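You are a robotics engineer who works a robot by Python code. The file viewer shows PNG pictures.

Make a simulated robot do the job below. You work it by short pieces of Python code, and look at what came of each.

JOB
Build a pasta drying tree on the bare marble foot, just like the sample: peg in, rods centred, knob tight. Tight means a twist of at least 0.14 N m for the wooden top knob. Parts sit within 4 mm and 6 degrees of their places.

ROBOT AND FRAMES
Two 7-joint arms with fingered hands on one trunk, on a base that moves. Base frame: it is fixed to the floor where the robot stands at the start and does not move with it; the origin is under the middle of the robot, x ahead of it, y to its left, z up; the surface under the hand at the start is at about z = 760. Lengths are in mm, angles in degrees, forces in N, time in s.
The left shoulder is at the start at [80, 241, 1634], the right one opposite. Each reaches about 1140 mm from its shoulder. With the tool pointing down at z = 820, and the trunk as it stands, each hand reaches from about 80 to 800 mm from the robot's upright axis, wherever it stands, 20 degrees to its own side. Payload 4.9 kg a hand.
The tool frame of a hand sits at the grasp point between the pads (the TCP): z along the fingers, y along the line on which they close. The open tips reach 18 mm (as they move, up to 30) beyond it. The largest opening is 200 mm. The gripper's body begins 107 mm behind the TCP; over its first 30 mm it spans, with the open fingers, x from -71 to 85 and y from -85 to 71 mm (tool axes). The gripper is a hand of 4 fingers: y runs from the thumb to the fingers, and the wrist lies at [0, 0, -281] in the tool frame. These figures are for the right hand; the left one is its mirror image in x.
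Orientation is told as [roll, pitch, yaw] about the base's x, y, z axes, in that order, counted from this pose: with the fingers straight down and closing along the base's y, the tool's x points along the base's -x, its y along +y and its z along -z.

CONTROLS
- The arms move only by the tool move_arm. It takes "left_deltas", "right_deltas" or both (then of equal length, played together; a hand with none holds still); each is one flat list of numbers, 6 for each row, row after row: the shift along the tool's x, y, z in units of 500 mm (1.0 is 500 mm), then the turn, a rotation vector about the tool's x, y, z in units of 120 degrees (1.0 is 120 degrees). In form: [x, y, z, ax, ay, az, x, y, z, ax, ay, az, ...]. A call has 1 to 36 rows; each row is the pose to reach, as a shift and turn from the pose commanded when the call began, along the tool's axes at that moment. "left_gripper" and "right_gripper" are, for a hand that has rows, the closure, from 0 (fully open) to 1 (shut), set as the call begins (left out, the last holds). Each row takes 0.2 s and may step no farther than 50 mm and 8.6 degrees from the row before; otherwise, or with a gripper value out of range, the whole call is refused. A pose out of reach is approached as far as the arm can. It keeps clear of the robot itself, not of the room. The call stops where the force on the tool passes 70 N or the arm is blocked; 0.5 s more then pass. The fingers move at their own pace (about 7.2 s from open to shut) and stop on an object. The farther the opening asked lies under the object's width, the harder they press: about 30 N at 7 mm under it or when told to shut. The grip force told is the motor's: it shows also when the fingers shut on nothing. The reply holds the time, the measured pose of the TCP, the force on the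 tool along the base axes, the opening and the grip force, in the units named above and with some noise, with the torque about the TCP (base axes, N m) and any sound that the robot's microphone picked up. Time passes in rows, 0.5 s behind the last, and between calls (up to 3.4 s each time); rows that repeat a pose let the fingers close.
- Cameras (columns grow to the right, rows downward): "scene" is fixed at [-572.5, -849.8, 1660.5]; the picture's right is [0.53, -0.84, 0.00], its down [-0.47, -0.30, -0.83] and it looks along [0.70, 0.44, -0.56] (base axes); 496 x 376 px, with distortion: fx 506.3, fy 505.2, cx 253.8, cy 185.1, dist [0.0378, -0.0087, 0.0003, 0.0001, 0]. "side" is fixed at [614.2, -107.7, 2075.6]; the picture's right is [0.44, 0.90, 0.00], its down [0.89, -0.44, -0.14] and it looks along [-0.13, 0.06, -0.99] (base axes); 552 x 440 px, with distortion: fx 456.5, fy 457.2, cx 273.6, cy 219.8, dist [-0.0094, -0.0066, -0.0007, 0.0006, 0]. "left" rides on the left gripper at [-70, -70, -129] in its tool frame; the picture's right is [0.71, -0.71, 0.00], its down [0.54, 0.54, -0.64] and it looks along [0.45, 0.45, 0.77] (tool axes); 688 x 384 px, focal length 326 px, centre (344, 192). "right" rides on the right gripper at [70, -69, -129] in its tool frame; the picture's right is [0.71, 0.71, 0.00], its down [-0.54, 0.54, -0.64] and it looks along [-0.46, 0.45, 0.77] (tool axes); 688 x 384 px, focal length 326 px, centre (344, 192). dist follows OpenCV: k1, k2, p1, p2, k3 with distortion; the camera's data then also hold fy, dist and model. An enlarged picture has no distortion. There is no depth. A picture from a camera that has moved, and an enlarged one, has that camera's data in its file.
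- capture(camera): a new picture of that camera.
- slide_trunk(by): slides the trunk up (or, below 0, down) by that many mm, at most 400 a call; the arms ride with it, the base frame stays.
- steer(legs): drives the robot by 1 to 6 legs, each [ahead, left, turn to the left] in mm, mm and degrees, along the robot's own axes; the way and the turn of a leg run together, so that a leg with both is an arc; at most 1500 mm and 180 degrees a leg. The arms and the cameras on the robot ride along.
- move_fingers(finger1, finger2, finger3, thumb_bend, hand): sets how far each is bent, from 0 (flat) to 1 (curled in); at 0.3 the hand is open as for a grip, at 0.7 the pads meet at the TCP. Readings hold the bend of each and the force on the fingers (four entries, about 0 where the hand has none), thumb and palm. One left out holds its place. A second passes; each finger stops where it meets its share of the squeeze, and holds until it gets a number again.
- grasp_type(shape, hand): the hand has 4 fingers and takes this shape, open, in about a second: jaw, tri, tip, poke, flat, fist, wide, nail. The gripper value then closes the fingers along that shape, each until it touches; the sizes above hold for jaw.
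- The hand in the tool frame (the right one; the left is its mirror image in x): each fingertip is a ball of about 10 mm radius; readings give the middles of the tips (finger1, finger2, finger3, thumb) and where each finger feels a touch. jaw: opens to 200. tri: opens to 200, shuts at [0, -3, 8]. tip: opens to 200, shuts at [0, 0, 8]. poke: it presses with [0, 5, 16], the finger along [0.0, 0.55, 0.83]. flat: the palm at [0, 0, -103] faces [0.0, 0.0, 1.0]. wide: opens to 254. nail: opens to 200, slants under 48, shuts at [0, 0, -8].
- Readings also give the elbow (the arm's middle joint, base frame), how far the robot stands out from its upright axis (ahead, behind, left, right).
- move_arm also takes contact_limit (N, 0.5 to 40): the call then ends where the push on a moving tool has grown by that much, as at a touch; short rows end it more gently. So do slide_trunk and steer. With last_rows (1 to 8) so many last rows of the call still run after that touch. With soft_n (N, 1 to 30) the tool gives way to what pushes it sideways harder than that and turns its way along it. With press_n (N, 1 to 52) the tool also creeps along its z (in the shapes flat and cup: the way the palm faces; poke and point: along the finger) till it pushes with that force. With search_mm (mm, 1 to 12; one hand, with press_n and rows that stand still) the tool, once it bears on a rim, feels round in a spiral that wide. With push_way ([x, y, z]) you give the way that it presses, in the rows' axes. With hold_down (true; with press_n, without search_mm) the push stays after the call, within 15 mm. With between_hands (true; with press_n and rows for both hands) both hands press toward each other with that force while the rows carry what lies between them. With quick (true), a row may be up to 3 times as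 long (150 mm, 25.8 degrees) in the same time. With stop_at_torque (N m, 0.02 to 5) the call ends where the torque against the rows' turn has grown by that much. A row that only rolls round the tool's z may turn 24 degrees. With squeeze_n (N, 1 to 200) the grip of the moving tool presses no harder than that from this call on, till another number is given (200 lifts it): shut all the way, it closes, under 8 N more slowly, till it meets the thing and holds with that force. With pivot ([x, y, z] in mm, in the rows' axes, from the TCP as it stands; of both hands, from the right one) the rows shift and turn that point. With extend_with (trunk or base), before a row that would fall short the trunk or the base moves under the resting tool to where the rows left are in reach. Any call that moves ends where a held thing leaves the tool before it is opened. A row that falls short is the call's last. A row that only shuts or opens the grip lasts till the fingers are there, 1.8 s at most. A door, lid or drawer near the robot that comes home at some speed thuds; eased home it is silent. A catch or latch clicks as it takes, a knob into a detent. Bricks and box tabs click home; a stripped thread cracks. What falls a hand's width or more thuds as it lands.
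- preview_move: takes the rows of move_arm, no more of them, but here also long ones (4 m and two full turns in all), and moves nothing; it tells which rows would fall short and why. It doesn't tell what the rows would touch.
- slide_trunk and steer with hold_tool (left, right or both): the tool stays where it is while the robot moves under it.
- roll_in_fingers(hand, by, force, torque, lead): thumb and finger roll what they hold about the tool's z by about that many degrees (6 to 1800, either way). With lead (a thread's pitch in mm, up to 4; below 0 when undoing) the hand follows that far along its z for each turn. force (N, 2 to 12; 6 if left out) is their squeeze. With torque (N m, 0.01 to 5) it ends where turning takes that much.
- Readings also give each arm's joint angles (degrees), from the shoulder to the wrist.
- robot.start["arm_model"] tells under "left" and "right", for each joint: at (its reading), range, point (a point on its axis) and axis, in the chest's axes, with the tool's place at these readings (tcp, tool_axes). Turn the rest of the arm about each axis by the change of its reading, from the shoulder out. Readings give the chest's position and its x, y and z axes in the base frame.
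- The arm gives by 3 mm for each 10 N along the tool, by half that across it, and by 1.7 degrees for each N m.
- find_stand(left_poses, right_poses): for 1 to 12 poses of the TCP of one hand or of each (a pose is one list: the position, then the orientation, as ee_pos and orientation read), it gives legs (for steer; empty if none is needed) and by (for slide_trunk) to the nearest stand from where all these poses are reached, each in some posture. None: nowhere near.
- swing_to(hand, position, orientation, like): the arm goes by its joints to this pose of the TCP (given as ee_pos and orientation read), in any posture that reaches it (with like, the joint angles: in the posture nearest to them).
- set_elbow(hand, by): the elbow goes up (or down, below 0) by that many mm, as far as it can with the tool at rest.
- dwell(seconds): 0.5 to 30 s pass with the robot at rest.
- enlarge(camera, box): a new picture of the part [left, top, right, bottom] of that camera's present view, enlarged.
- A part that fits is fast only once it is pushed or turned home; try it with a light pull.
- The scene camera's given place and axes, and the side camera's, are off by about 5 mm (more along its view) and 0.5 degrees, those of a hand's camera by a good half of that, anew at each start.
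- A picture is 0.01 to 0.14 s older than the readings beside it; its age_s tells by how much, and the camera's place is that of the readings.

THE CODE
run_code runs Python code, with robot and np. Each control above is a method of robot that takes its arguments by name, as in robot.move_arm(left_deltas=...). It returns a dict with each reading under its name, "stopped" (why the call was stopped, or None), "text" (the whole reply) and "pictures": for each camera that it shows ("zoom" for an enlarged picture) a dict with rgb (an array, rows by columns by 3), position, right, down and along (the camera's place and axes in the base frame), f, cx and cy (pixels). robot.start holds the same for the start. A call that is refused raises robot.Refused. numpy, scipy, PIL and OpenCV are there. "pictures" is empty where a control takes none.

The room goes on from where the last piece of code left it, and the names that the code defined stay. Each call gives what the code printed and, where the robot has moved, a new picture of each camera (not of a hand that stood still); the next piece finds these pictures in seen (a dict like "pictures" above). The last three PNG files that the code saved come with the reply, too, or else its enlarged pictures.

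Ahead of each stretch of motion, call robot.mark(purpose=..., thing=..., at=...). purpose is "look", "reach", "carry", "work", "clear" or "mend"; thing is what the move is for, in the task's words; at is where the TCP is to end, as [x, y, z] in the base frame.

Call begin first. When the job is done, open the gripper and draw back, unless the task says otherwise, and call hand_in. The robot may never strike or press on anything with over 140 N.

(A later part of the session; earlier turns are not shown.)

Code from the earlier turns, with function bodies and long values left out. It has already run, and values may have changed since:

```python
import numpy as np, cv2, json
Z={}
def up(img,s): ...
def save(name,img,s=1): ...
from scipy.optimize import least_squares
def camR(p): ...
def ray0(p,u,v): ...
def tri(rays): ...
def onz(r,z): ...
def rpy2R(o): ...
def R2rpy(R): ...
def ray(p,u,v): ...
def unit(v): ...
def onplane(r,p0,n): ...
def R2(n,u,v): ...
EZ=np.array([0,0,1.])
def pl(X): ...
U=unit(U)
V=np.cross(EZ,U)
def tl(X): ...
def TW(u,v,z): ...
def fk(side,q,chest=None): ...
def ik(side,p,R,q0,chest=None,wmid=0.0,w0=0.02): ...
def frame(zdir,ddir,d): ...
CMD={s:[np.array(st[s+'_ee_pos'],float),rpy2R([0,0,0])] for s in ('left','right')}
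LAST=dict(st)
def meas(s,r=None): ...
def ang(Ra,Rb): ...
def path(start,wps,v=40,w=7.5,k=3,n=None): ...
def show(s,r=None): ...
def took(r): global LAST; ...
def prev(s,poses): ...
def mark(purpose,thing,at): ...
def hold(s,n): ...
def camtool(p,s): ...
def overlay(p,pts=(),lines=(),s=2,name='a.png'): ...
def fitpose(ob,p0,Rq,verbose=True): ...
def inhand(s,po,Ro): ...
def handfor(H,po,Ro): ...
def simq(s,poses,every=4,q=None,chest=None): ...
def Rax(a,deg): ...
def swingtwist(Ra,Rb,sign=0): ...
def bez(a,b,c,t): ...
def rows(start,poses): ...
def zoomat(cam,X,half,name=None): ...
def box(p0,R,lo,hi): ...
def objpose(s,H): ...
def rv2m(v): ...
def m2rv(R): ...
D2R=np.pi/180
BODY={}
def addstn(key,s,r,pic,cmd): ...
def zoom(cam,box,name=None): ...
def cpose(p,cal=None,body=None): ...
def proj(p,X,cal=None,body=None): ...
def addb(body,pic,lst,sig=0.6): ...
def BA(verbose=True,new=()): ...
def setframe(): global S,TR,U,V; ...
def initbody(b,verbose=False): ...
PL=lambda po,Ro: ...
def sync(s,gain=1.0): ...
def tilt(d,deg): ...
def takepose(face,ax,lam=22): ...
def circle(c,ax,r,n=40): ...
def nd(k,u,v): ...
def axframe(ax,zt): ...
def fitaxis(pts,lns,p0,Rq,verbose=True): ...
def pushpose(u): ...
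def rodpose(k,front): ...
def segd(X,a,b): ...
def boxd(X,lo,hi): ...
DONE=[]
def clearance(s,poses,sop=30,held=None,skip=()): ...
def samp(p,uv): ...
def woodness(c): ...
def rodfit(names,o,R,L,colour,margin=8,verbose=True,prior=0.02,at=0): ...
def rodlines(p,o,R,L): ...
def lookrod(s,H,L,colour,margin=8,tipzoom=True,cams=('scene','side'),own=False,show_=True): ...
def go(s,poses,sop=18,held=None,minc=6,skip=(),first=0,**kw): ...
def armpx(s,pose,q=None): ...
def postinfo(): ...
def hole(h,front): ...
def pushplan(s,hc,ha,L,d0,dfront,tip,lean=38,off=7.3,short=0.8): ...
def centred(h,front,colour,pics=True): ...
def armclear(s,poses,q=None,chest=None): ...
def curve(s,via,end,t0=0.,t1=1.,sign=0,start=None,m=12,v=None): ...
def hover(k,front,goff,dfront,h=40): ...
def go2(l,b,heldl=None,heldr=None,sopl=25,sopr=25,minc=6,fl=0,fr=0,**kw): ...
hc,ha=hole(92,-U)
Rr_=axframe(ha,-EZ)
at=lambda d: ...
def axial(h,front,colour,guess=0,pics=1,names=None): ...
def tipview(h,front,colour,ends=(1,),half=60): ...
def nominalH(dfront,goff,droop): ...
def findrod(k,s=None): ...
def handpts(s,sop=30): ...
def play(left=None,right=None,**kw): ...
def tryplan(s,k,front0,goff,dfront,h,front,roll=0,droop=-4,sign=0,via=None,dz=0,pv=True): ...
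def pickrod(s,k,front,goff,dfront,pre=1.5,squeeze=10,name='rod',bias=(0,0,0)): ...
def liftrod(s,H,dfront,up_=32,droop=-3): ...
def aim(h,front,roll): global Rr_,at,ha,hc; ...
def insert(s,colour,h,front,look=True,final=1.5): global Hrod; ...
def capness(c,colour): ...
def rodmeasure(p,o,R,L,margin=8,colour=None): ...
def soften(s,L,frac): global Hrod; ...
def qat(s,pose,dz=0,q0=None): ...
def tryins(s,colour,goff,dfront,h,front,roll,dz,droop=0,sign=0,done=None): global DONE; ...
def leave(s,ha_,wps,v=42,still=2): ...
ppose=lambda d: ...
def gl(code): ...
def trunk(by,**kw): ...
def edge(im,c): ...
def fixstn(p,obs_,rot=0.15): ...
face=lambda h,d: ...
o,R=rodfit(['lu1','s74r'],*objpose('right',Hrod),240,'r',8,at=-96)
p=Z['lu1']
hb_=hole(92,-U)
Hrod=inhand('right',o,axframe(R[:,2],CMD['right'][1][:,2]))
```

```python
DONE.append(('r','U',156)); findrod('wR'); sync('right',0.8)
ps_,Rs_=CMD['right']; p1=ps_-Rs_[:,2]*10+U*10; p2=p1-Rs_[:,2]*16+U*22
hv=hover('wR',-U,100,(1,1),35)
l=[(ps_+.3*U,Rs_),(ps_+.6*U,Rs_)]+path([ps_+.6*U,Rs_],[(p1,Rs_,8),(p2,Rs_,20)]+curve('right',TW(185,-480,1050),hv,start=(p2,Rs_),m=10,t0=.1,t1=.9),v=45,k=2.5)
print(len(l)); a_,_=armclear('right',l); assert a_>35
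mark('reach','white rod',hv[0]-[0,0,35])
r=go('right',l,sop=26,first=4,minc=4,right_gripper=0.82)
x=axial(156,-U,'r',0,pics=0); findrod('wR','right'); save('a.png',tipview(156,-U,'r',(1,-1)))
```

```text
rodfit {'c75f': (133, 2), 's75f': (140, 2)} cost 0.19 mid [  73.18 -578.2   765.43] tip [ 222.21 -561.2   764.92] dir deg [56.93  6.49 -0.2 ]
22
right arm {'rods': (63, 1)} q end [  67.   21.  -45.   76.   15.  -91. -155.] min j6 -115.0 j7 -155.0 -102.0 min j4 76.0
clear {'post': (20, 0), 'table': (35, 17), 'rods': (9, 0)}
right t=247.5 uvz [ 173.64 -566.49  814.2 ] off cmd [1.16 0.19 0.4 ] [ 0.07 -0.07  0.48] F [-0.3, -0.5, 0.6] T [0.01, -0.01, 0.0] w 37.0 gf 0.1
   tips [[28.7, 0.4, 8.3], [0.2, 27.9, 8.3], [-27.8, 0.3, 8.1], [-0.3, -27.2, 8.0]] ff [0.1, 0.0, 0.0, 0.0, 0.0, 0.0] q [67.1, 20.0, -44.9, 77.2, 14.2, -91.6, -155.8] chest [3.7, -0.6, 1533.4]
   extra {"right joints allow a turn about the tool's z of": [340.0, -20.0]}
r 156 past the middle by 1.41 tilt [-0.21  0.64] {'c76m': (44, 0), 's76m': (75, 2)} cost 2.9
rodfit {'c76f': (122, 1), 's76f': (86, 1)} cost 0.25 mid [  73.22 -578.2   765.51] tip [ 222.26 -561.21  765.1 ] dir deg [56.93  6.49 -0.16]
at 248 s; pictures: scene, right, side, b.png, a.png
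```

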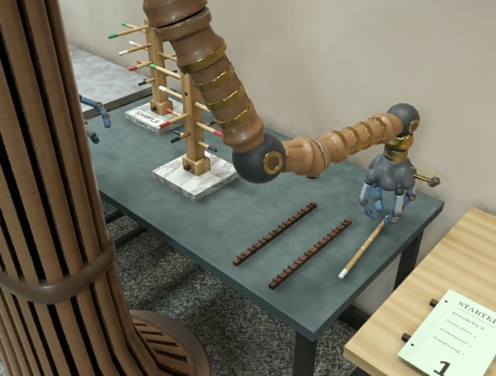

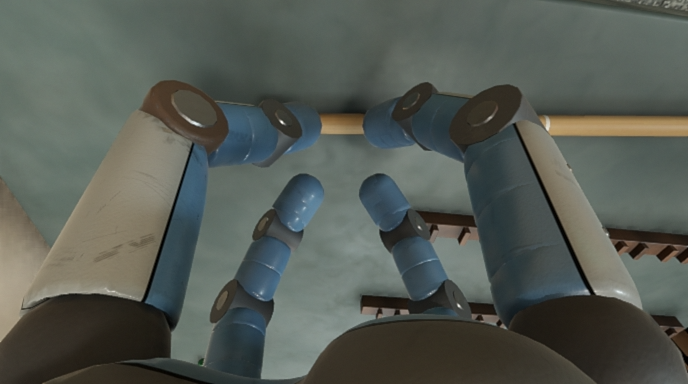

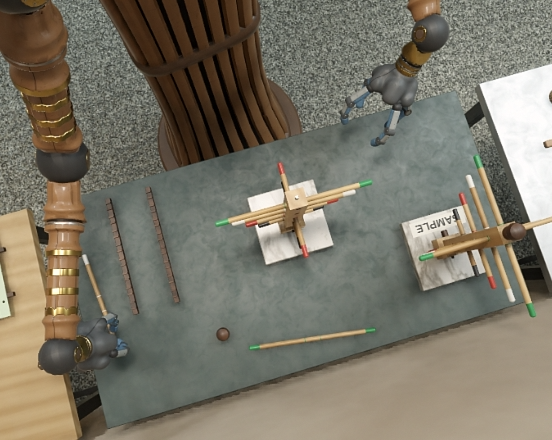

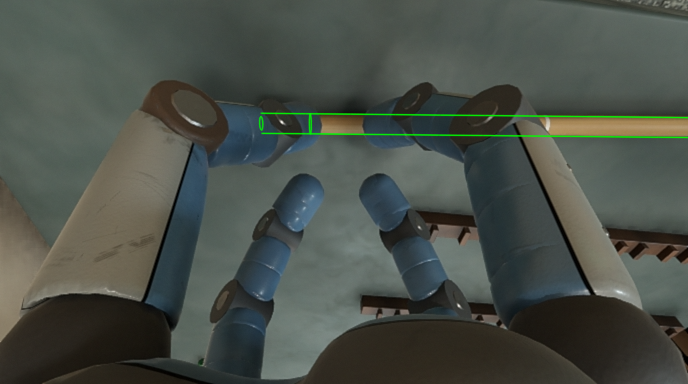

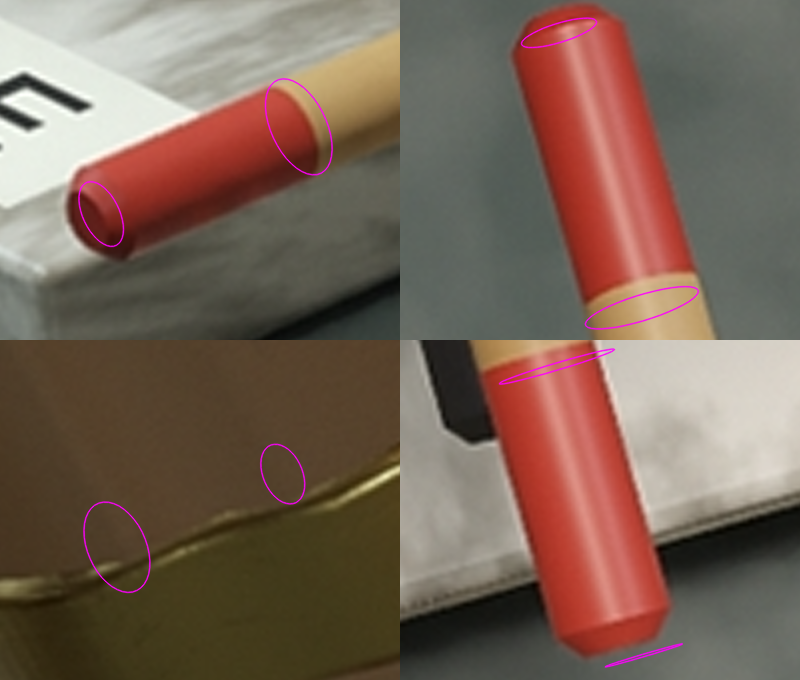

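```python
Hrod=pickrod('right','wR',-U,102,(1,1),name='white rod')
aim(220,-U,-32)
mark('carry','white rod',handfor(nominalH((1,1),100,0),hc-182*ha,Rr_)[0])
Hrod=liftrod('right',Hrod,(1,1),up_=20,droop=0); sync('right',0.8)
Hrod=lookrod('right',Hrod,300,'w',margin=10)
print('elbow',tl(np.array(LAST['right_elbow'])))
aim(220,-U,-32); e=at(150+32); p0=CMD['right'][0]+[0,0,20]
wp=[(p0,None,14)]+curve('right',TW(310,-470,1040),e,start=(p0,CMD['right'][1]),m=12,t0=.1,t1=.7)
l=path(CMD['right'],wp,v=38,w=5.5,k=4); print(len(l)); clearance('right',l[2:],16,(Hrod,300)); armclear('right',l+[at(d) for d in (150,100,50,0)]); clearance('right',[at(0)],16)
simq('right',l,3); prev('right',l+[at(d) for d in (150,100,50,0)])
```

```text
right t=249.3 uvz [ 174.89 -567.9   779.9 ] off cmd [ 0.11 -1.3   1.9 ] [ 0.14 -0.01  0.48] F [0.0, -0.6, 0.1] T [-0.02, 0.01, -0.02] w 26.1 gf 0.0
   tips [[22.4, -0.3, 8.1], [0.7, 22.6, 8.1], [-23.0, -0.6, 8.3], [0.2, -22.8, 8.4]] ff [0.9, 0.1, 0.0, 0.0, 0.0, 0.0] q [65.4, 20.9, -44.7, 71.2, 14.7, -86.4, -155.8] chest [3.6, -0.5, 1533.5]
   extra {'right_touch': [[19.7, -2.0, 19.4], None, None, None], "right joints allow a turn about the tool's z of": [340.0, -20.0]}
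right t=250.8 uvz [ 175.35 -567.62  779.5 ] off cmd [ 0.61 -1.1   1.5 ] [ 0.06 -0.22  0.48] F [1.2, -0.7, 6.8] T [0.0, 0.0, -0.03] w 16.1 gf 5.2
   tips [[16.3, -1.4, 6.9], [-0.7, 15.4, 6.9], [-15.7, 1.9, 8.3], [-0.3, -16.1, 7.7]] ff [2.7, 4.3, 6.1, 0.0, 8.3, 0.0] q [65.4, 20.8, -44.7, 71.2, 14.6, -86.2, -155.7] chest [3.4, -0.2, 1533.5]
   extra {'left_mean force': [0.21, 0.03, 0.08], 'right_mean force': [0.65, -0.34, 4.09], 'right_touch': [[11.4, 4.2, 9.7], [2.9, 10.7, 10.5], [-10.8, -3.2, 10.1], [-4.0, -11.6, 12.2]], "right joints allow a turn about the tool's z of": [340.0, -20.0]}
   (resynced)
at pick [-0.72  0.78 14.27] 102.63035156869505
right t=252.3 uvz [ 175.74 -565.12  796.  ] off cmd [ 0.8  2.4 -3.5] [ 0.07 -0.07  0.48] F [0.3, -0.6, -0.2] T [-0.03, -0.04, 0.05] w 15.5 gf 9.8
   tips [[14.1, -2.3, 6.3], [-2.2, 14.8, 6.8], [-14.5, 2.5, 5.8], [-0.1, -13.0, 5.6]] ff [6.5, 6.9, 8.2, 0.0, 7.8, 0.0] q [66.1, 20.4, -44.5, 74.1, 14.3, -88.9, -155.8] chest [3.7, -0.7, 1533.4]
   extra {'right_touch': [[9.9, 0.8, 14.2], [1.5, 10.6, 13.8], [-10.3, -0.3, 13.1], [-2.7, -9.7, 12.3]], "right joints allow a turn about the tool's z of": [340.0, -20.0]}
rodfit {'c79r': (112, 1), 'c79r2': (112, 1), 's79r': (83, 1), 's79r2': (77, 0)} cost 0.38 mid [  70.69 -581.14  780.02] tip [ -77.81 -602.28  780.27] dir deg [-56.72  -8.08   0.09]
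in hand: at TCP [ 0.41 -0.4  16.85] centre at 106.08464635858375 turned by [-0.07  0.07 -1.6 ]
elbow [-222.21 -457.62 1124.1 ]
23
clear {'post': (12, 20), 'table': (34, 0), 'rods': (31, 14)}
right arm {'rods': (97, 26)} q end [  35.   17.  -53.  114.   42. -103.  -88.] min j6 -105.0 j7 -155.0 -88.0 min j4 74.0
clear {'post': (26, 0), 'rods': (38, 0)}
0 [  66.   21.  -45.   74.   15.  -89. -155.] 0.0 elbow [-223. -460. 1127.] wrist [ 176. -566. 1079.]
3 [  65.   22.  -45.   78.   16.  -94. -152.] 0.0 elbow [-215. -466. 1131.] wrist [ 190. -556. 1117.]
6 [  59.   28.  -43.   81.   27. -102. -144.] 0.0 elbow [-178. -478. 1151.] wrist [ 231. -532. 1191.]
9 [  52.   31.  -40.   82.   39. -105. -133.] 0.0 elbow [-144. -474. 1167.] wrist [ 264. -495. 1242.]
12 [  45.   32.  -38.   83.   49. -104. -121.] 0.0 elbow [-121. -454. 1172.] wrist [ 282. -434. 1267.]
15 [  38.   33.  -40.   85.   53. -100. -111.] 0.0 elbow [-102. -426. 1176.] wrist [ 290. -343. 1284.]
18 [  30.   35.  -42.   85.   53.  -95. -101.] 0.0 elbow [ -76. -391. 1187.] wrist [ 291. -232. 1300.]
21 [ 24.  38. -44.  83.  53. -91. -95.] 0.0 elbow [ -57. -365. 1199.] wrist [ 289. -162. 1306.]
22 [ 24.  38. -44.  83.  53. -91. -95.] 0.0 elbow [ -55. -364. 1200.] wrist [ 289. -158. 1307.]
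every row is in reach
right fingertips at the last pose, as now bent (base frame): [[570.0, -15.0, 1059.0], [573.0, 4.0, 1071.0], [590.0, 1.0, 1071.0], [587.0, -17.0, 1060.0]]
at 252 s; pictures: scene, right, side, a.png, b.png
```

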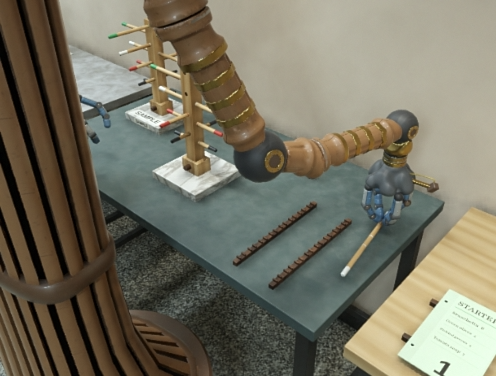

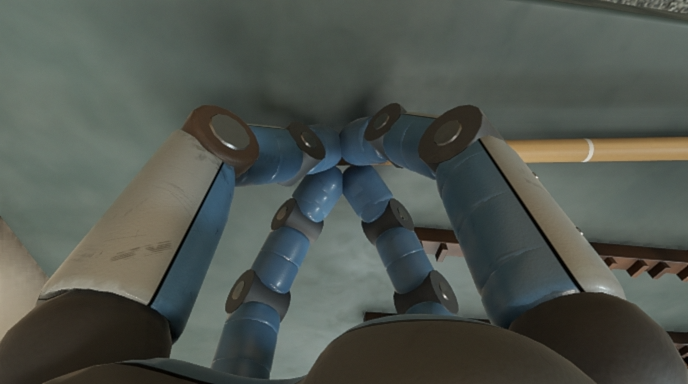

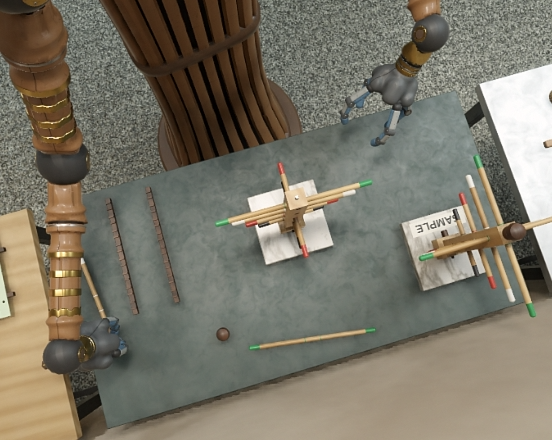

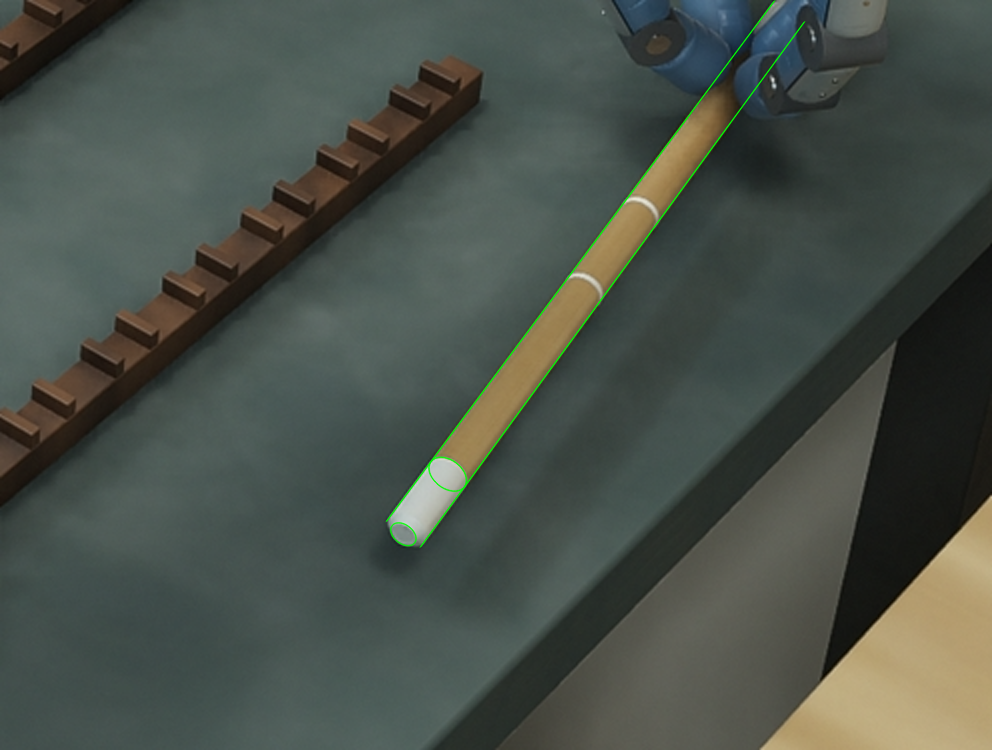

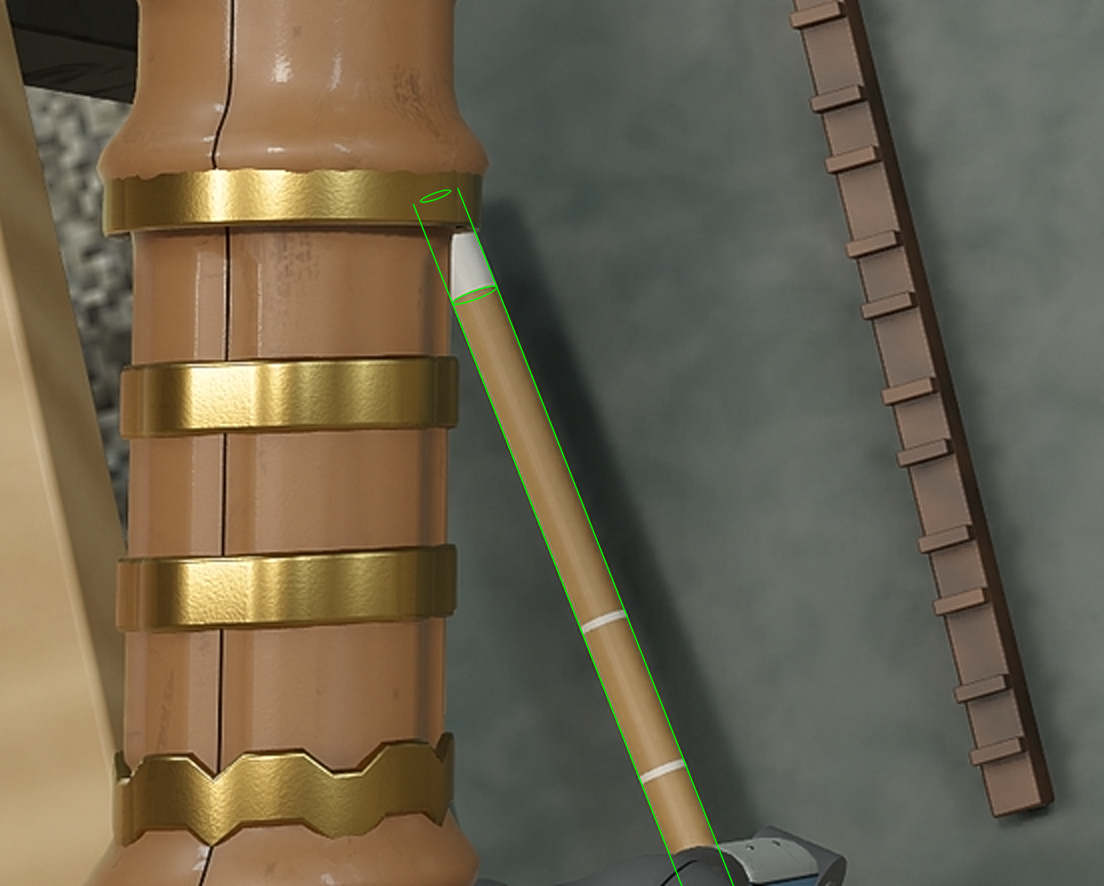

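```python
mark('carry','white rod',e[0])
r=go('right',l,sop=16,held=(Hrod,300),first=2,minc=10)
print(tl(np.array(r['right_elbow'])))
Hprev=Hrod; Hrod=lookrod('right',Hrod,300,'w',margin=9)
print('hole',tl(hc))
```

```text
clear {'post': (12, 20), 'table': (34, 0), 'rods': (31, 14)}
right t=257.7 uvz [ 286.1    -9.75 1069.5 ] off cmd [-2.54 -0.29  0.87] [-0.14 -0.14  0.21] F [0.5, 0.0, -0.7] T [-0.02, -0.02, -0.02] w 15.6 gf 9.8
   tips [[14.1, -2.3, 6.3], [-2.8, 13.0, 5.6], [-14.5, 2.5, 5.8], [-0.1, -13.0, 5.6]] ff [6.6, 6.6, 8.6, 0.0, 7.4, 0.1] q [18.0, 34.4, -34.0, 84.9, 47.8, -95.5, -97.5] chest [4.0, 1.0, 1532.8]
   extra {'right_touch': [[10.5, 1.1, 13.9], [1.9, 11.2, 13.1], [-10.0, -0.8, 14.2], [-3.2, -10.1, 12.6]], "right joints allow a turn about the tool's z of": [350.0, -80.0]}
[ -70.82 -340.08 1184.4 ]
rodfit {'c80r': (47, 1), 'c80r2': (47, 1), 's80r': (89, 1), 's80r2': (86, 0)} cost 1.07 mid [ 183.14   -2.13 1056.92] tip [  33.14   -2.07 1056.89] dir deg [-57.3    0.02  -0.01]
in hand: at TCP [ 0.24 -0.28 13.55] centre at 105.41616326572306 turned by [ 0.12 -0.13 -0.14]
hole [   0.42   -0.35 1055.11]
at 258 s; pictures: scene, right, side, a.png, b.png
```

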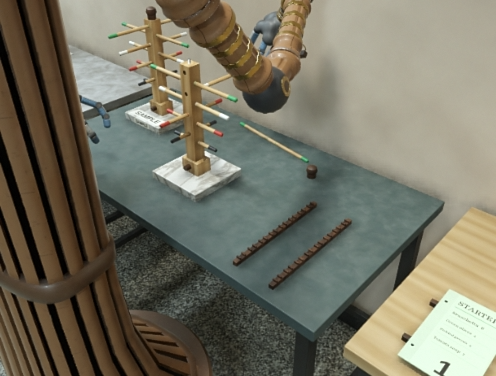

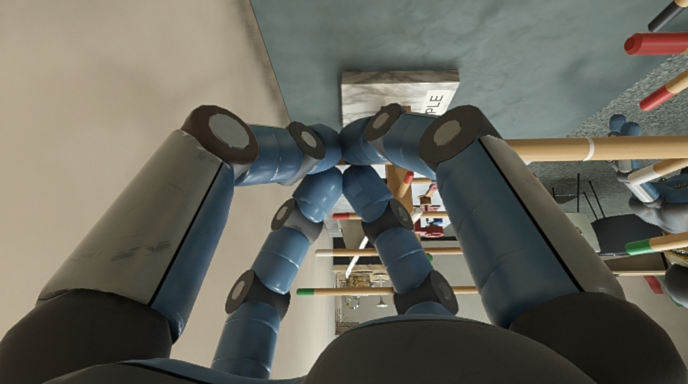

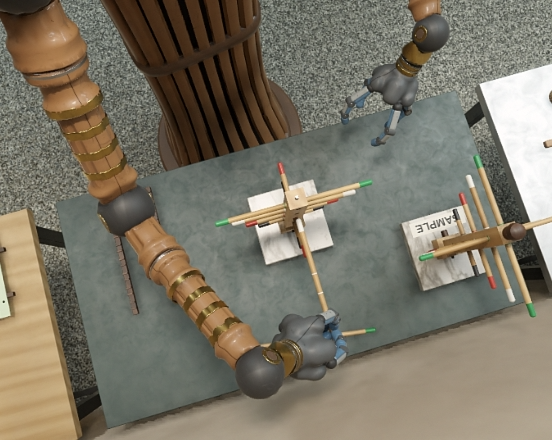

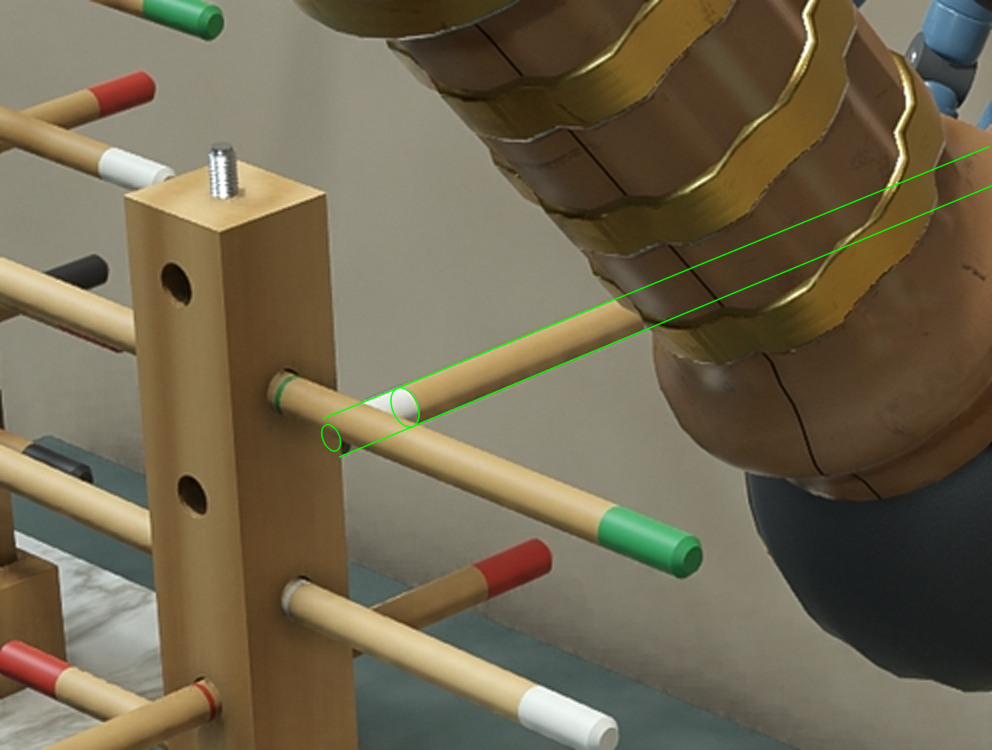

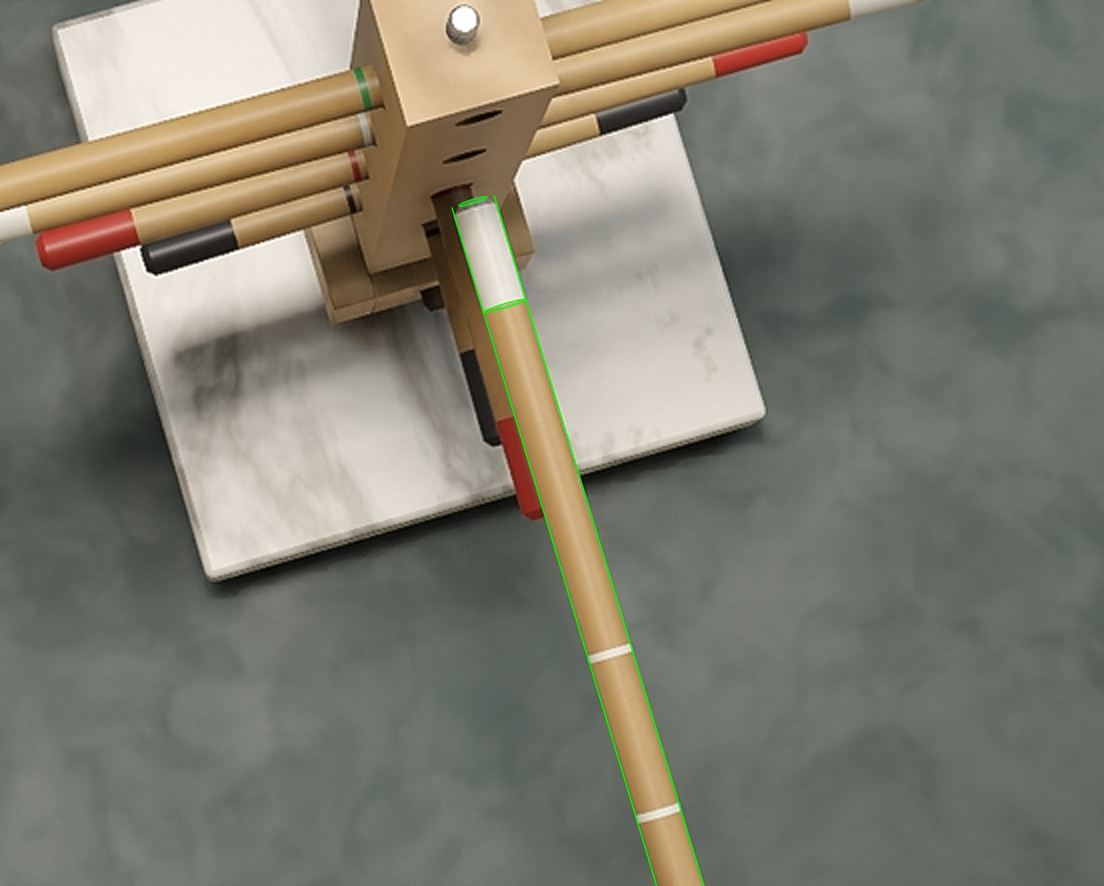

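```python
def expect(s,d):
    global Hrod
    Hrod=(Hrod[0]+CMD[s][1].T@(TR@np.array(d,float)),Hrod[1])
expect('right',(0,-0.4,-0.8))
r=insert('right','w',220,-U,final=0.3)
x=axial(220,-U,'w',0,pics=0)
```

```text
clear {'post': (26, 33), 'rods': (37, 33)}
right t=266.2 uvz [ 104.16  -10.05 1067.5 ] off cmd [-2.52 -2.76  0.3 ] [-0.05  0.17  0.08] F [0.0, 0.0, -0.3] T [0.04, -0.04, -0.03] w 15.8 gf 10.0
   tips [[13.9, -2.7, 6.0], [-2.8, 13.0, 5.6], [-14.5, 2.5, 5.8], [-0.1, -13.0, 5.6]] ff [6.8, 6.9, 8.7, 0.0, 8.2, 0.0] q [23.3, 12.8, -37.6, 115.0, 38.7, -106.2, -91.6] chest [3.6, 2.7, 1533.2]
   extra {'right_touch': [[9.7, 1.0, 14.3], [0.8, 10.8, 14.0], [-10.2, -1.3, 14.6], [-2.3, -9.7, 12.0]], "right joints allow a turn about the tool's z of": [270.0, -110.0]}
w 220 past the middle by 0.43 tilt [ 0.37 -0.38] {'c81m': (44, 1), 's81m': (60, 1)} cost 1.8
at 266 s; pictures: scene, right, side, a.png
```

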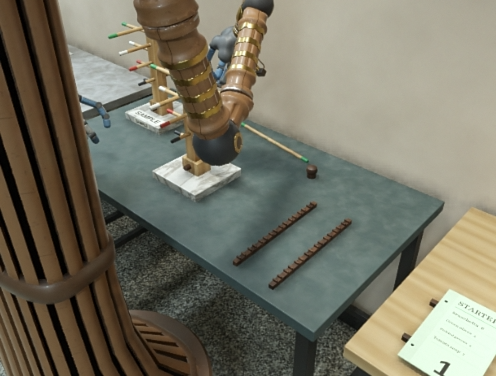

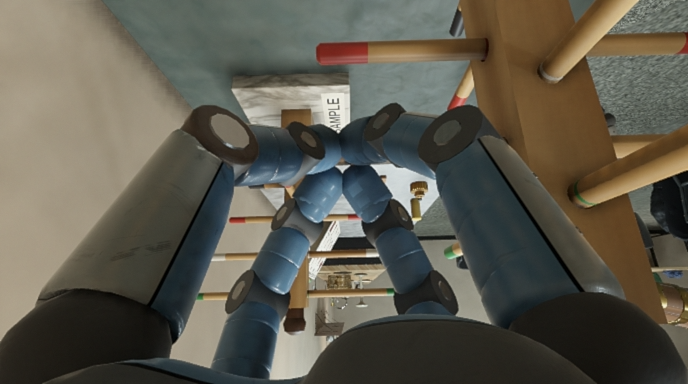

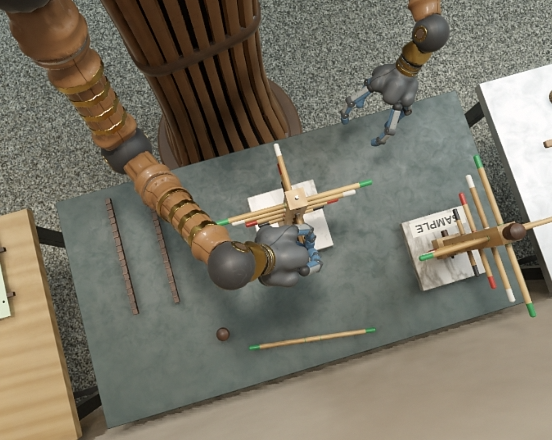

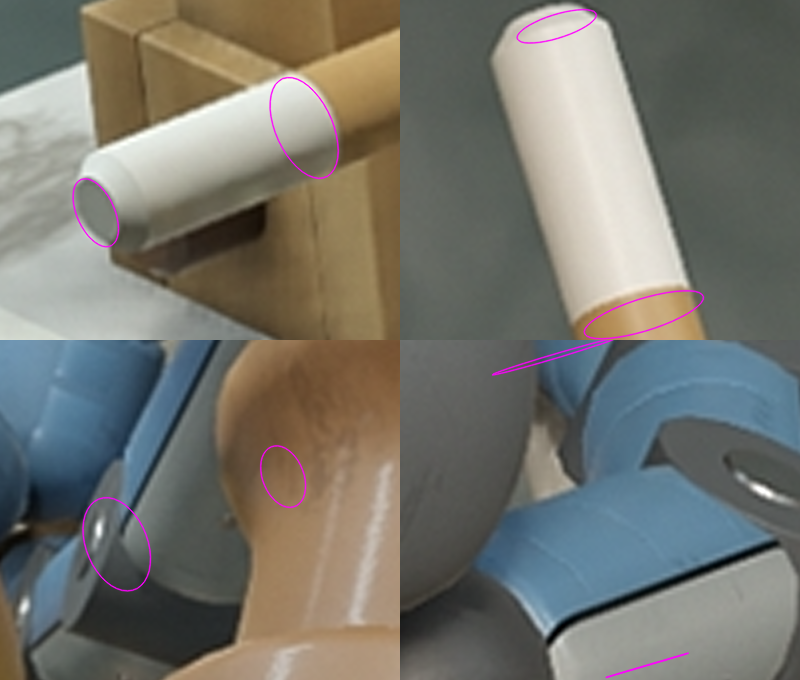

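```python
DONE.append(('w','U',220)); findrod('gF'); sync('right',0.8)
ps_,Rs_=CMD['right']; p1=ps_-Rs_[:,2]*12+U*6; p2=p1-Rs_[:,2]*18+U*22
for gof in (100,110,125):
    hv=hover('gF',V,gof,(1,1),35)
    l=[(ps_,Rs_),(ps_,Rs_)]+path([ps_,Rs_],[(p1,Rs_,8),(p2,Rs_,20)]+curve('right',TW(310,-130,1090),hv,start=(p2,Rs_),m=10,t0=.12,t1=.95),v=45,k=2.5)
    print(gof,len(l),tl(hv[0])); a_,_=armclear('right',l+[hover('gF',V,gof,(1,1),-2)]); clearance('right',l[4:],26)
simq('right',l,3); prev('right',l+[hover('gF',V,gof,(1,1),-6)])
armclear('right',[hover('gF',V,110,(1,1),h_) for h_ in (200,150,100,35,0)],q=[-6,40,2,32,-1,-72,-22])
```

```text
rodfit {'c81f': (0, 0), 's81f': (154, 2)} cost 0.09 mid [334.26 -31.61 766.55] tip [359.53 146.6  767.47] dir deg [ 8.04 56.73  0.29]
100 23 [ 320.22 -130.62  813.8 ]
right arm {'rods': (58, 23)} q end [  5.  41. -33.  35.  22. -72. -13.] min j6 -107.0 j7 -92.0 -12.0 min j4 35.0
clear {'post': (31, 0), 'table': (35, 18), 'rods': (10, 0)}
110 23 [ 318.82 -140.52  813.8 ]
right arm {'rods': (57, 23)} q end [  7.  40. -34.  37.  22. -73. -14.] min j6 -107.0 j7 -92.0 -12.0 min j4 37.0
clear {'post': (31, 0), 'table': (35, 18), 'rods': (10, 0)}
125 23 [ 316.71 -155.37  813.8 ]
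right arm {'rods': (58, 23)} q end [  9.  39. -34.  40.  21. -74. -14.] min j6 -107.0 j7 -92.0 -13.0 min j4 40.0
clear {'post': (31, 0), 'table': (35, 18), 'rods': (10, 0)}
0 [  24.   13.  -38.  114.   39. -106.  -92.] 0.0 elbow [-217. -325. 1105.] wrist [ 106. -158. 1305.]
3 [  25.   14.  -39.  114.   40. -106.  -91.] 0.0 elbow [-212. -328. 1107.] wrist [ 109. -161. 1310.]
6 [  26.   20.  -38.  110.   44. -107.  -91.] 0.0 elbow [-171. -345. 1124.] wrist [ 153. -184. 1328.]
9 [  26.   27.  -37.  100.   42. -106.  -79.] 0.0 elbow [-125. -358. 1148.] wrist [ 217. -200. 1322.]
12 [  24.   30.  -36.   90.   37. -105.  -62.] 0.0 elbow [-100. -357. 1164.] wrist [ 258. -196. 1298.]
15 [  22.   32.  -36.   80.   31. -101.  -46.] 0.0 elbow [ -85. -348. 1174.] wrist [ 288. -185. 1253.]
18 [ 18.  34. -35.  68.  24. -94. -28.] 0.0 elbow [ -75. -331. 1181.] wrist [ 307. -169. 1187.]
21 [ 12.  36. -34.  51.  20. -83. -14.] 0.0 elbow [ -60. -306. 1193.] wrist [ 316. -156. 1103.]
22 [ 12.  37. -34.  49.  20. -81. -13.] 0.0 elbow [ -57. -303. 1196.] wrist [ 317. -155. 1095.]
every row is in reach
right fingertips at the last pose, as now bent (base frame): [[756.0, -176.0, 767.0], [779.0, -182.0, 767.0], [774.0, -198.0, 767.0], [754.0, -193.0, 767.0]]
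right arm {'rods': (30, 3)} q end [ -6.  38.   2.  38.  -1. -75. -23.] min j6 -106.0 j7 -23.0 -23.0 min j4 38.0
at 266 s; pictures: scene, side, a.png
```

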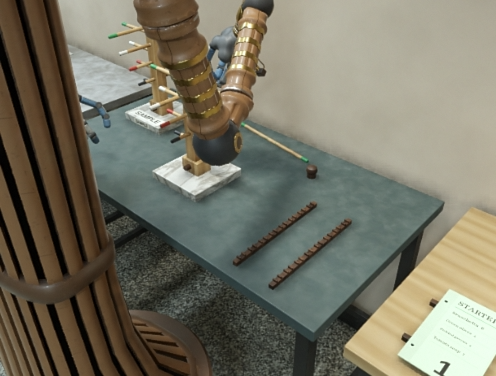

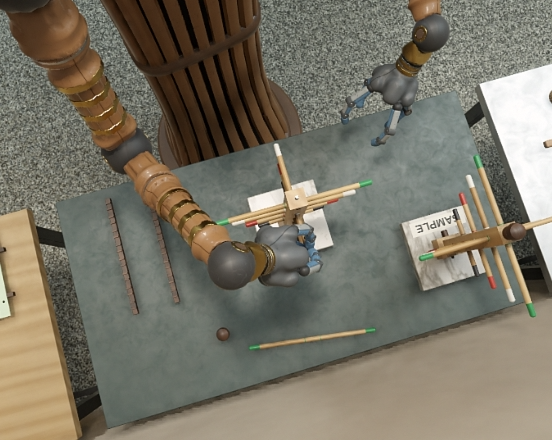

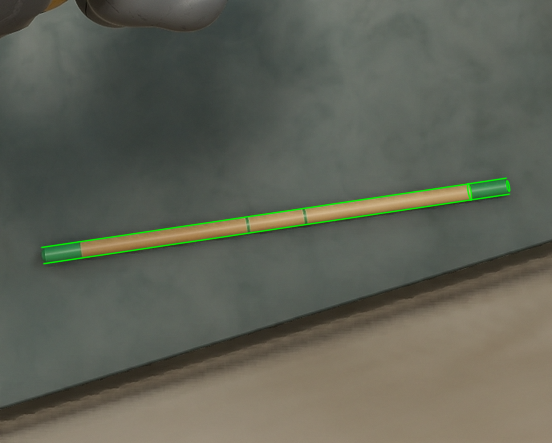

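```python
hv=hover('gF',V,98,(1,1),35)
l=[(ps_,Rs_),(ps_,Rs_)]+path([ps_,Rs_],[(p1,Rs_,8),(p2,Rs_,20)]+curve('right',TW(310,-130,1090),hv,start=(p2,Rs_),m=10,t0=.12,t1=.95),v=45,k=2.5)
mark('reach','green rod',hv[0]-[0,0,35])
r=go('right',l,sop=26,first=4,minc=4,right_gripper=0.82)
print('elbow',tl(np.array(r['right_elbow']))); armclear('right',[hover('gF',V,98,(1,1),h_) for h_ in (35,-2)])
x=axial(220,-U,'w',0,pics=0); findrod('gF','right'); save('a.png',tipview(220,-U,'w',(1,-1)))
```

```text
clear {'post': (31, 0), 'table': (35, 18), 'rods': (10, 0)}
right t=271.8 uvz [ 322.05 -126.46  813.6 ] off cmd [ 1.89  1.89 -0.2 ] [ 0.13 -0.04  0.45] F [-0.5, -0.8, -0.8] T [-0.02, -0.01, 0.0] w 36.6 gf 0.0
   tips [[28.3, 0.1, 8.1], [0.5, 28.1, 9.2], [-28.0, -0.1, 8.4], [0.7, -28.6, 8.7]] ff [0.1, 0.0, 0.0, 0.1, 0.1, 0.0] q [4.9, 37.3, -26.3, 46.1, 16.0, -80.6, -13.7] chest [3.9, 1.4, 1534.0]
   extra {"right joints allow a turn about the tool's z of": [200.0, -170.0]}
elbow [ -54.89 -280.66 1201.  ]
right arm {'rods': (53, 0)} q end [  3.  41. -26.  34.  17. -73. -15.] min j6 -80.0 j7 -15.0 -14.0 min j4 34.0
w 220 past the middle by -0.66 tilt [-0.04  0.26] {'c82m': (92, 2), 's82m': (80, 2)} cost 4.1
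rodfit {'c82f': (57, 1), 's82f': (85, 1)} cost 0.57 mid [334.71 -31.49 765.36] tip [359.49 146.8  765.95] dir deg [ 7.89 56.75  0.19]
at 272 s; pictures: scene, right, side, b.png, a.png
```

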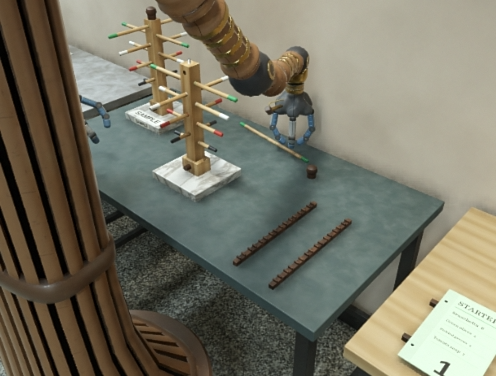

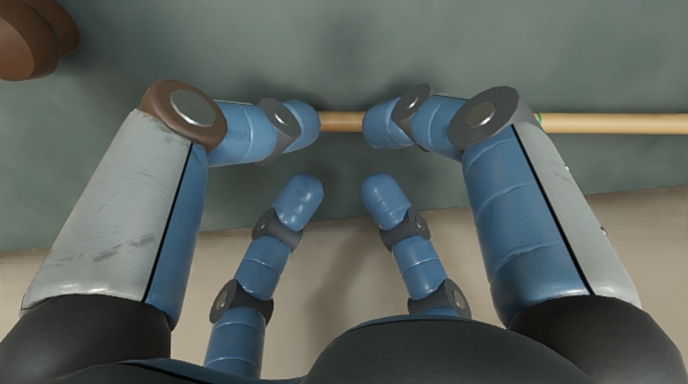

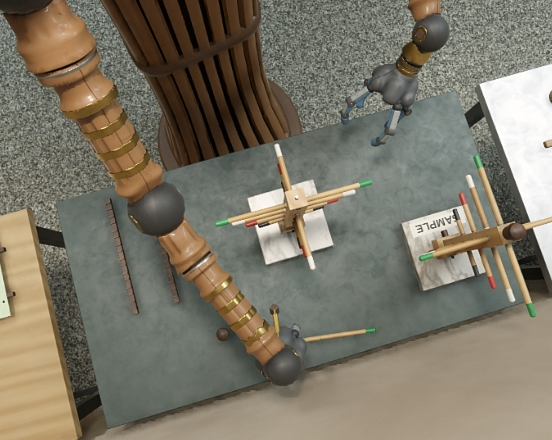

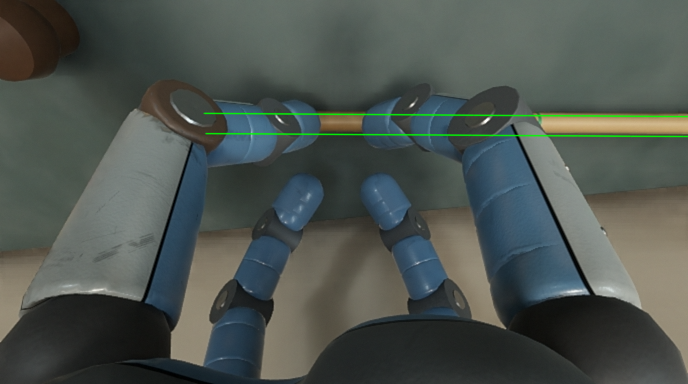

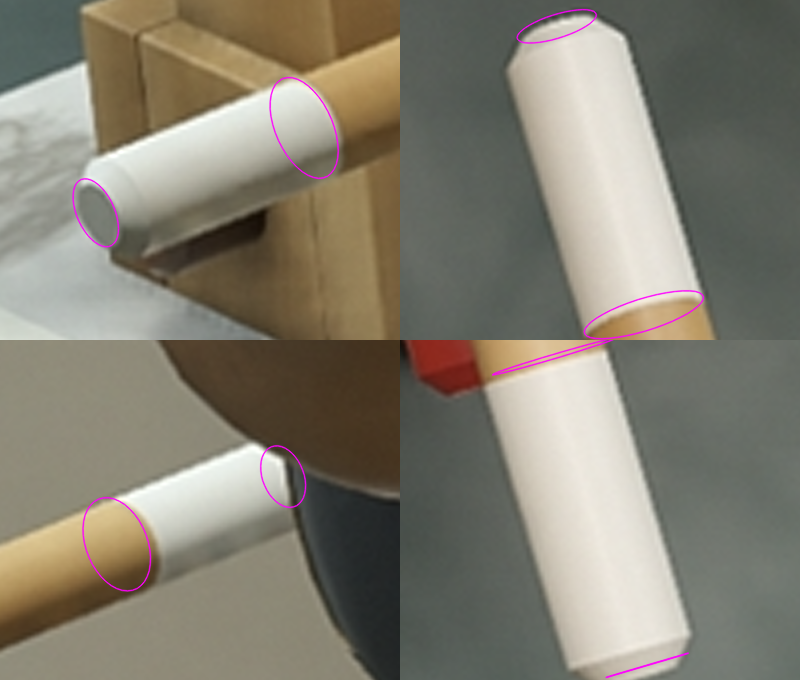

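```python
Hrod=pickrod('right','gF',V,96,(1,1),name='green rod')
aim(284,-U,-40)
mark('carry','green rod',handfor(nominalH((1,1),96,0),hc-212*ha,Rr_)[0])
Hrod=liftrod('right',Hrod,(1,1),up_=20,droop=0); sync('right',0.8)
Hrod=lookrod('right',Hrod,360,'g',margin=10)
print('elbow',tl(np.array(LAST['right_elbow'])))
aim(284,-U,-38); e=at(180+32); p0=CMD['right'][0]+[0,0,20]
wp=[(p0,None,14)]+curve('right',TW(322,-110,1150),e,start=(p0,CMD['right'][1]),m=14,t0=.1,t1=1)
l=path(CMD['right'],wp,v=38,w=5.5,k=4); print(len(l)); clearance('right',l[2:],16,(Hrod,360)); armclear('right',l+[at(d) for d in (180,120,60,0)]); clearance('right',[at(0)],16)
simq('right',l,3); prev('right',l+[at(d) for d in (180,120,60,0)])
print(np.array([tl(p_+R_@(Hrod[0]+180*Hrod[1][:,2])) for p_,R_ in l[::2]]).round())
```

```text
right t=273.6 uvz [ 319.42 -128.33  779.2 ] off cmd [-2.34 -1.38  1.2 ] [ 0.13 -0.04  0.4 ] F [0.0, -0.4, 1.5] T [-0.04, 0.04, -0.01] w 25.8 gf 0.1
   tips [[23.5, -0.6, 8.3], [0.2, 22.8, 8.0], [-22.8, 0.2, 8.5], [0.8, -21.5, 8.2]] ff [0.1, 0.0, 0.1, 0.0, 1.4, 0.0] q [3.1, 38.7, -25.9, 38.3, 16.6, -74.6, -14.6] chest [3.6, 1.5, 1534.1]
   extra {'right_touch': [None, None, None, [-0.9, -23.7, 18.8]], "right joints allow a turn about the tool's z of": [200.0, -170.0]}
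right t=274.9 uvz [ 319.83 -126.54  778.1 ] off cmd [-1.64  0.32  0.1 ] [ 0.18 -0.13  0.3 ] F [-1.6, -1.6, 4.6] T [-0.02, -0.01, -0.02] w 18.1 gf 4.9
   tips [[16.3, -1.0, 7.0], [-0.8, 16.4, 7.3], [-16.4, 0.7, 7.5], [0.4, -17.2, 7.3]] ff [3.8, 3.6, 4.6, 0.1, 4.6, 0.0] q [3.0, 38.9, -25.8, 37.9, 16.6, -74.3, -14.7] chest [2.7, 2.4, 1533.9]
   extra {'left_mean force': [-0.01, 0.06, -0.03], 'right_mean force': [-0.07, -0.32, 3.69], 'right_touch': [[10.3, 4.4, 10.1], [3.5, 10.6, 10.7], [-10.7, -3.2, 9.9], [-5.5, -12.7, 9.0]], "right joints allow a turn about the tool's z of": [200.0, -160.0]}
   (resynced)
at pick [-1.14  1.2  13.06] 96.14885608373896
right t=276.4 uvz [ 320.19 -126.88  796.  ] off cmd [ 0.3 -0.4 -2.1] [ 0.05 -0.09  0.4 ] F [-0.5, -0.2, -1.3] T [-0.01, 0.01, 0.0] w 17.3 gf 9.2
   tips [[13.8, -2.0, 6.1], [-2.3, 14.3, 5.4], [-14.8, 1.4, 6.0], [-0.2, -13.0, 6.5]] ff [6.1, 6.8, 7.5, 0.0, 6.7, 0.0] q [4.4, 37.3, -26.0, 43.6, 15.8, -78.2, -14.2] chest [4.1, 2.1, 1535.1]
   extra {'right_touch': [[10.6, 3.4, 16.3], [0.9, 11.1, 14.0], [-11.2, -1.4, 14.0], [-4.6, -11.9, 12.9]], "right joints allow a turn about the tool's z of": [200.0, -170.0]}
rodfit {'c85r': (83, 1), 'c85r2': (83, 2), 's85r': (95, 1), 's85r2': (78, 0)} cost 2.64 mid [333.5  -31.04 780.64] tip [357.79 147.31 781.03] dir deg [ 7.73 56.77  0.12]
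in hand: at TCP [-0.21  0.26 15.98] centre at 96.66756915484986 turned by [-0.09  0.09 -0.16]
elbow [ -50.52 -278.9  1200.7 ]
26
clear {'post': (13, 23), 'table': (37, 0), 'srods': (71, 8), 'rods': (38, 23)}
right arm {'rods': (52, 1)} q end [  32.   16.  -45.  120.   48. -106.  -87.] min j6 -106.0 j7 -97.0 -14.0 min j4 41.0
clear {'post': (35, 0), 'rods': (47, 0)}
0 [  4.  39. -26.  41.  16. -77. -14.] 0.0 elbow [ -47. -268. 1209.] wrist [ 320. -127. 1079.]
3 [  6.  37. -26.  51.  16. -85. -14.] 0.0 elbow [ -58. -281. 1198.] wrist [ 320. -126. 1124.]
6 [ 10.  36. -27.  66.  19. -96. -23.] 0.0 elbow [ -62. -300. 1194.] wrist [ 320. -137. 1214.]
9 [  13.   37.  -28.   74.   27. -102.  -36.] 0.0 elbow [ -55. -316. 1199.] wrist [ 319. -155. 1278.]
12 [  16.   38.  -30.   79.   34. -104.  -48.] 0.0 elbow [ -47. -329. 1206.] wrist [ 318. -169. 1324.]
15 [  18.   40.  -31.   81.   42. -104.  -61.] 0.0 elbow [ -40. -340. 1214.] wrist [ 316. -179. 1354.]
18 [  19.   40.  -33.   83.   48. -101.  -73.] 0.0 elbow [ -37. -348. 1217.] wrist [ 314. -185. 1366.]
21 [ 21.  40. -35.  83.  54. -97. -88.] 0.0 elbow [ -39. -354. 1216.] wrist [ 311. -186. 1362.]
24 [ 21.  40. -37.  83.  57. -94. -97.] 0.0 elbow [ -41. -357. 1214.] wrist [ 310. -184. 1352.]
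25 [ 22.  40. -37.  83.  58. -93. -97.] 0.0 elbow [ -41. -358. 1214.] wrist [ 309. -184. 1352.]
every row is in reach
right fingertips at the last pose, as now bent (base frame): [[562.0, -14.0, 1120.0], [565.0, 4.0, 1134.0], [582.0, 1.0, 1134.0], [580.0, -15.0, 1121.0]]
[[ 358.  147.  783.]
 [ 358.  148.  804.]
 [ 343.  153.  864.]
 [ 305.  160.  939.]
 [ 256.  159. 1004.]
 [ 209.  150. 1059.]
 [ 165.  134. 1104.]
 [ 126.  113. 1136.]
 [  92.   88. 1155.]
 [  65.   61. 1161.]
 [  46.   34. 1153.]
 [  35.   12. 1134.]
 [  33.    1. 1121.]]
at 276 s; pictures: scene, right, side, a.png, b.png
```

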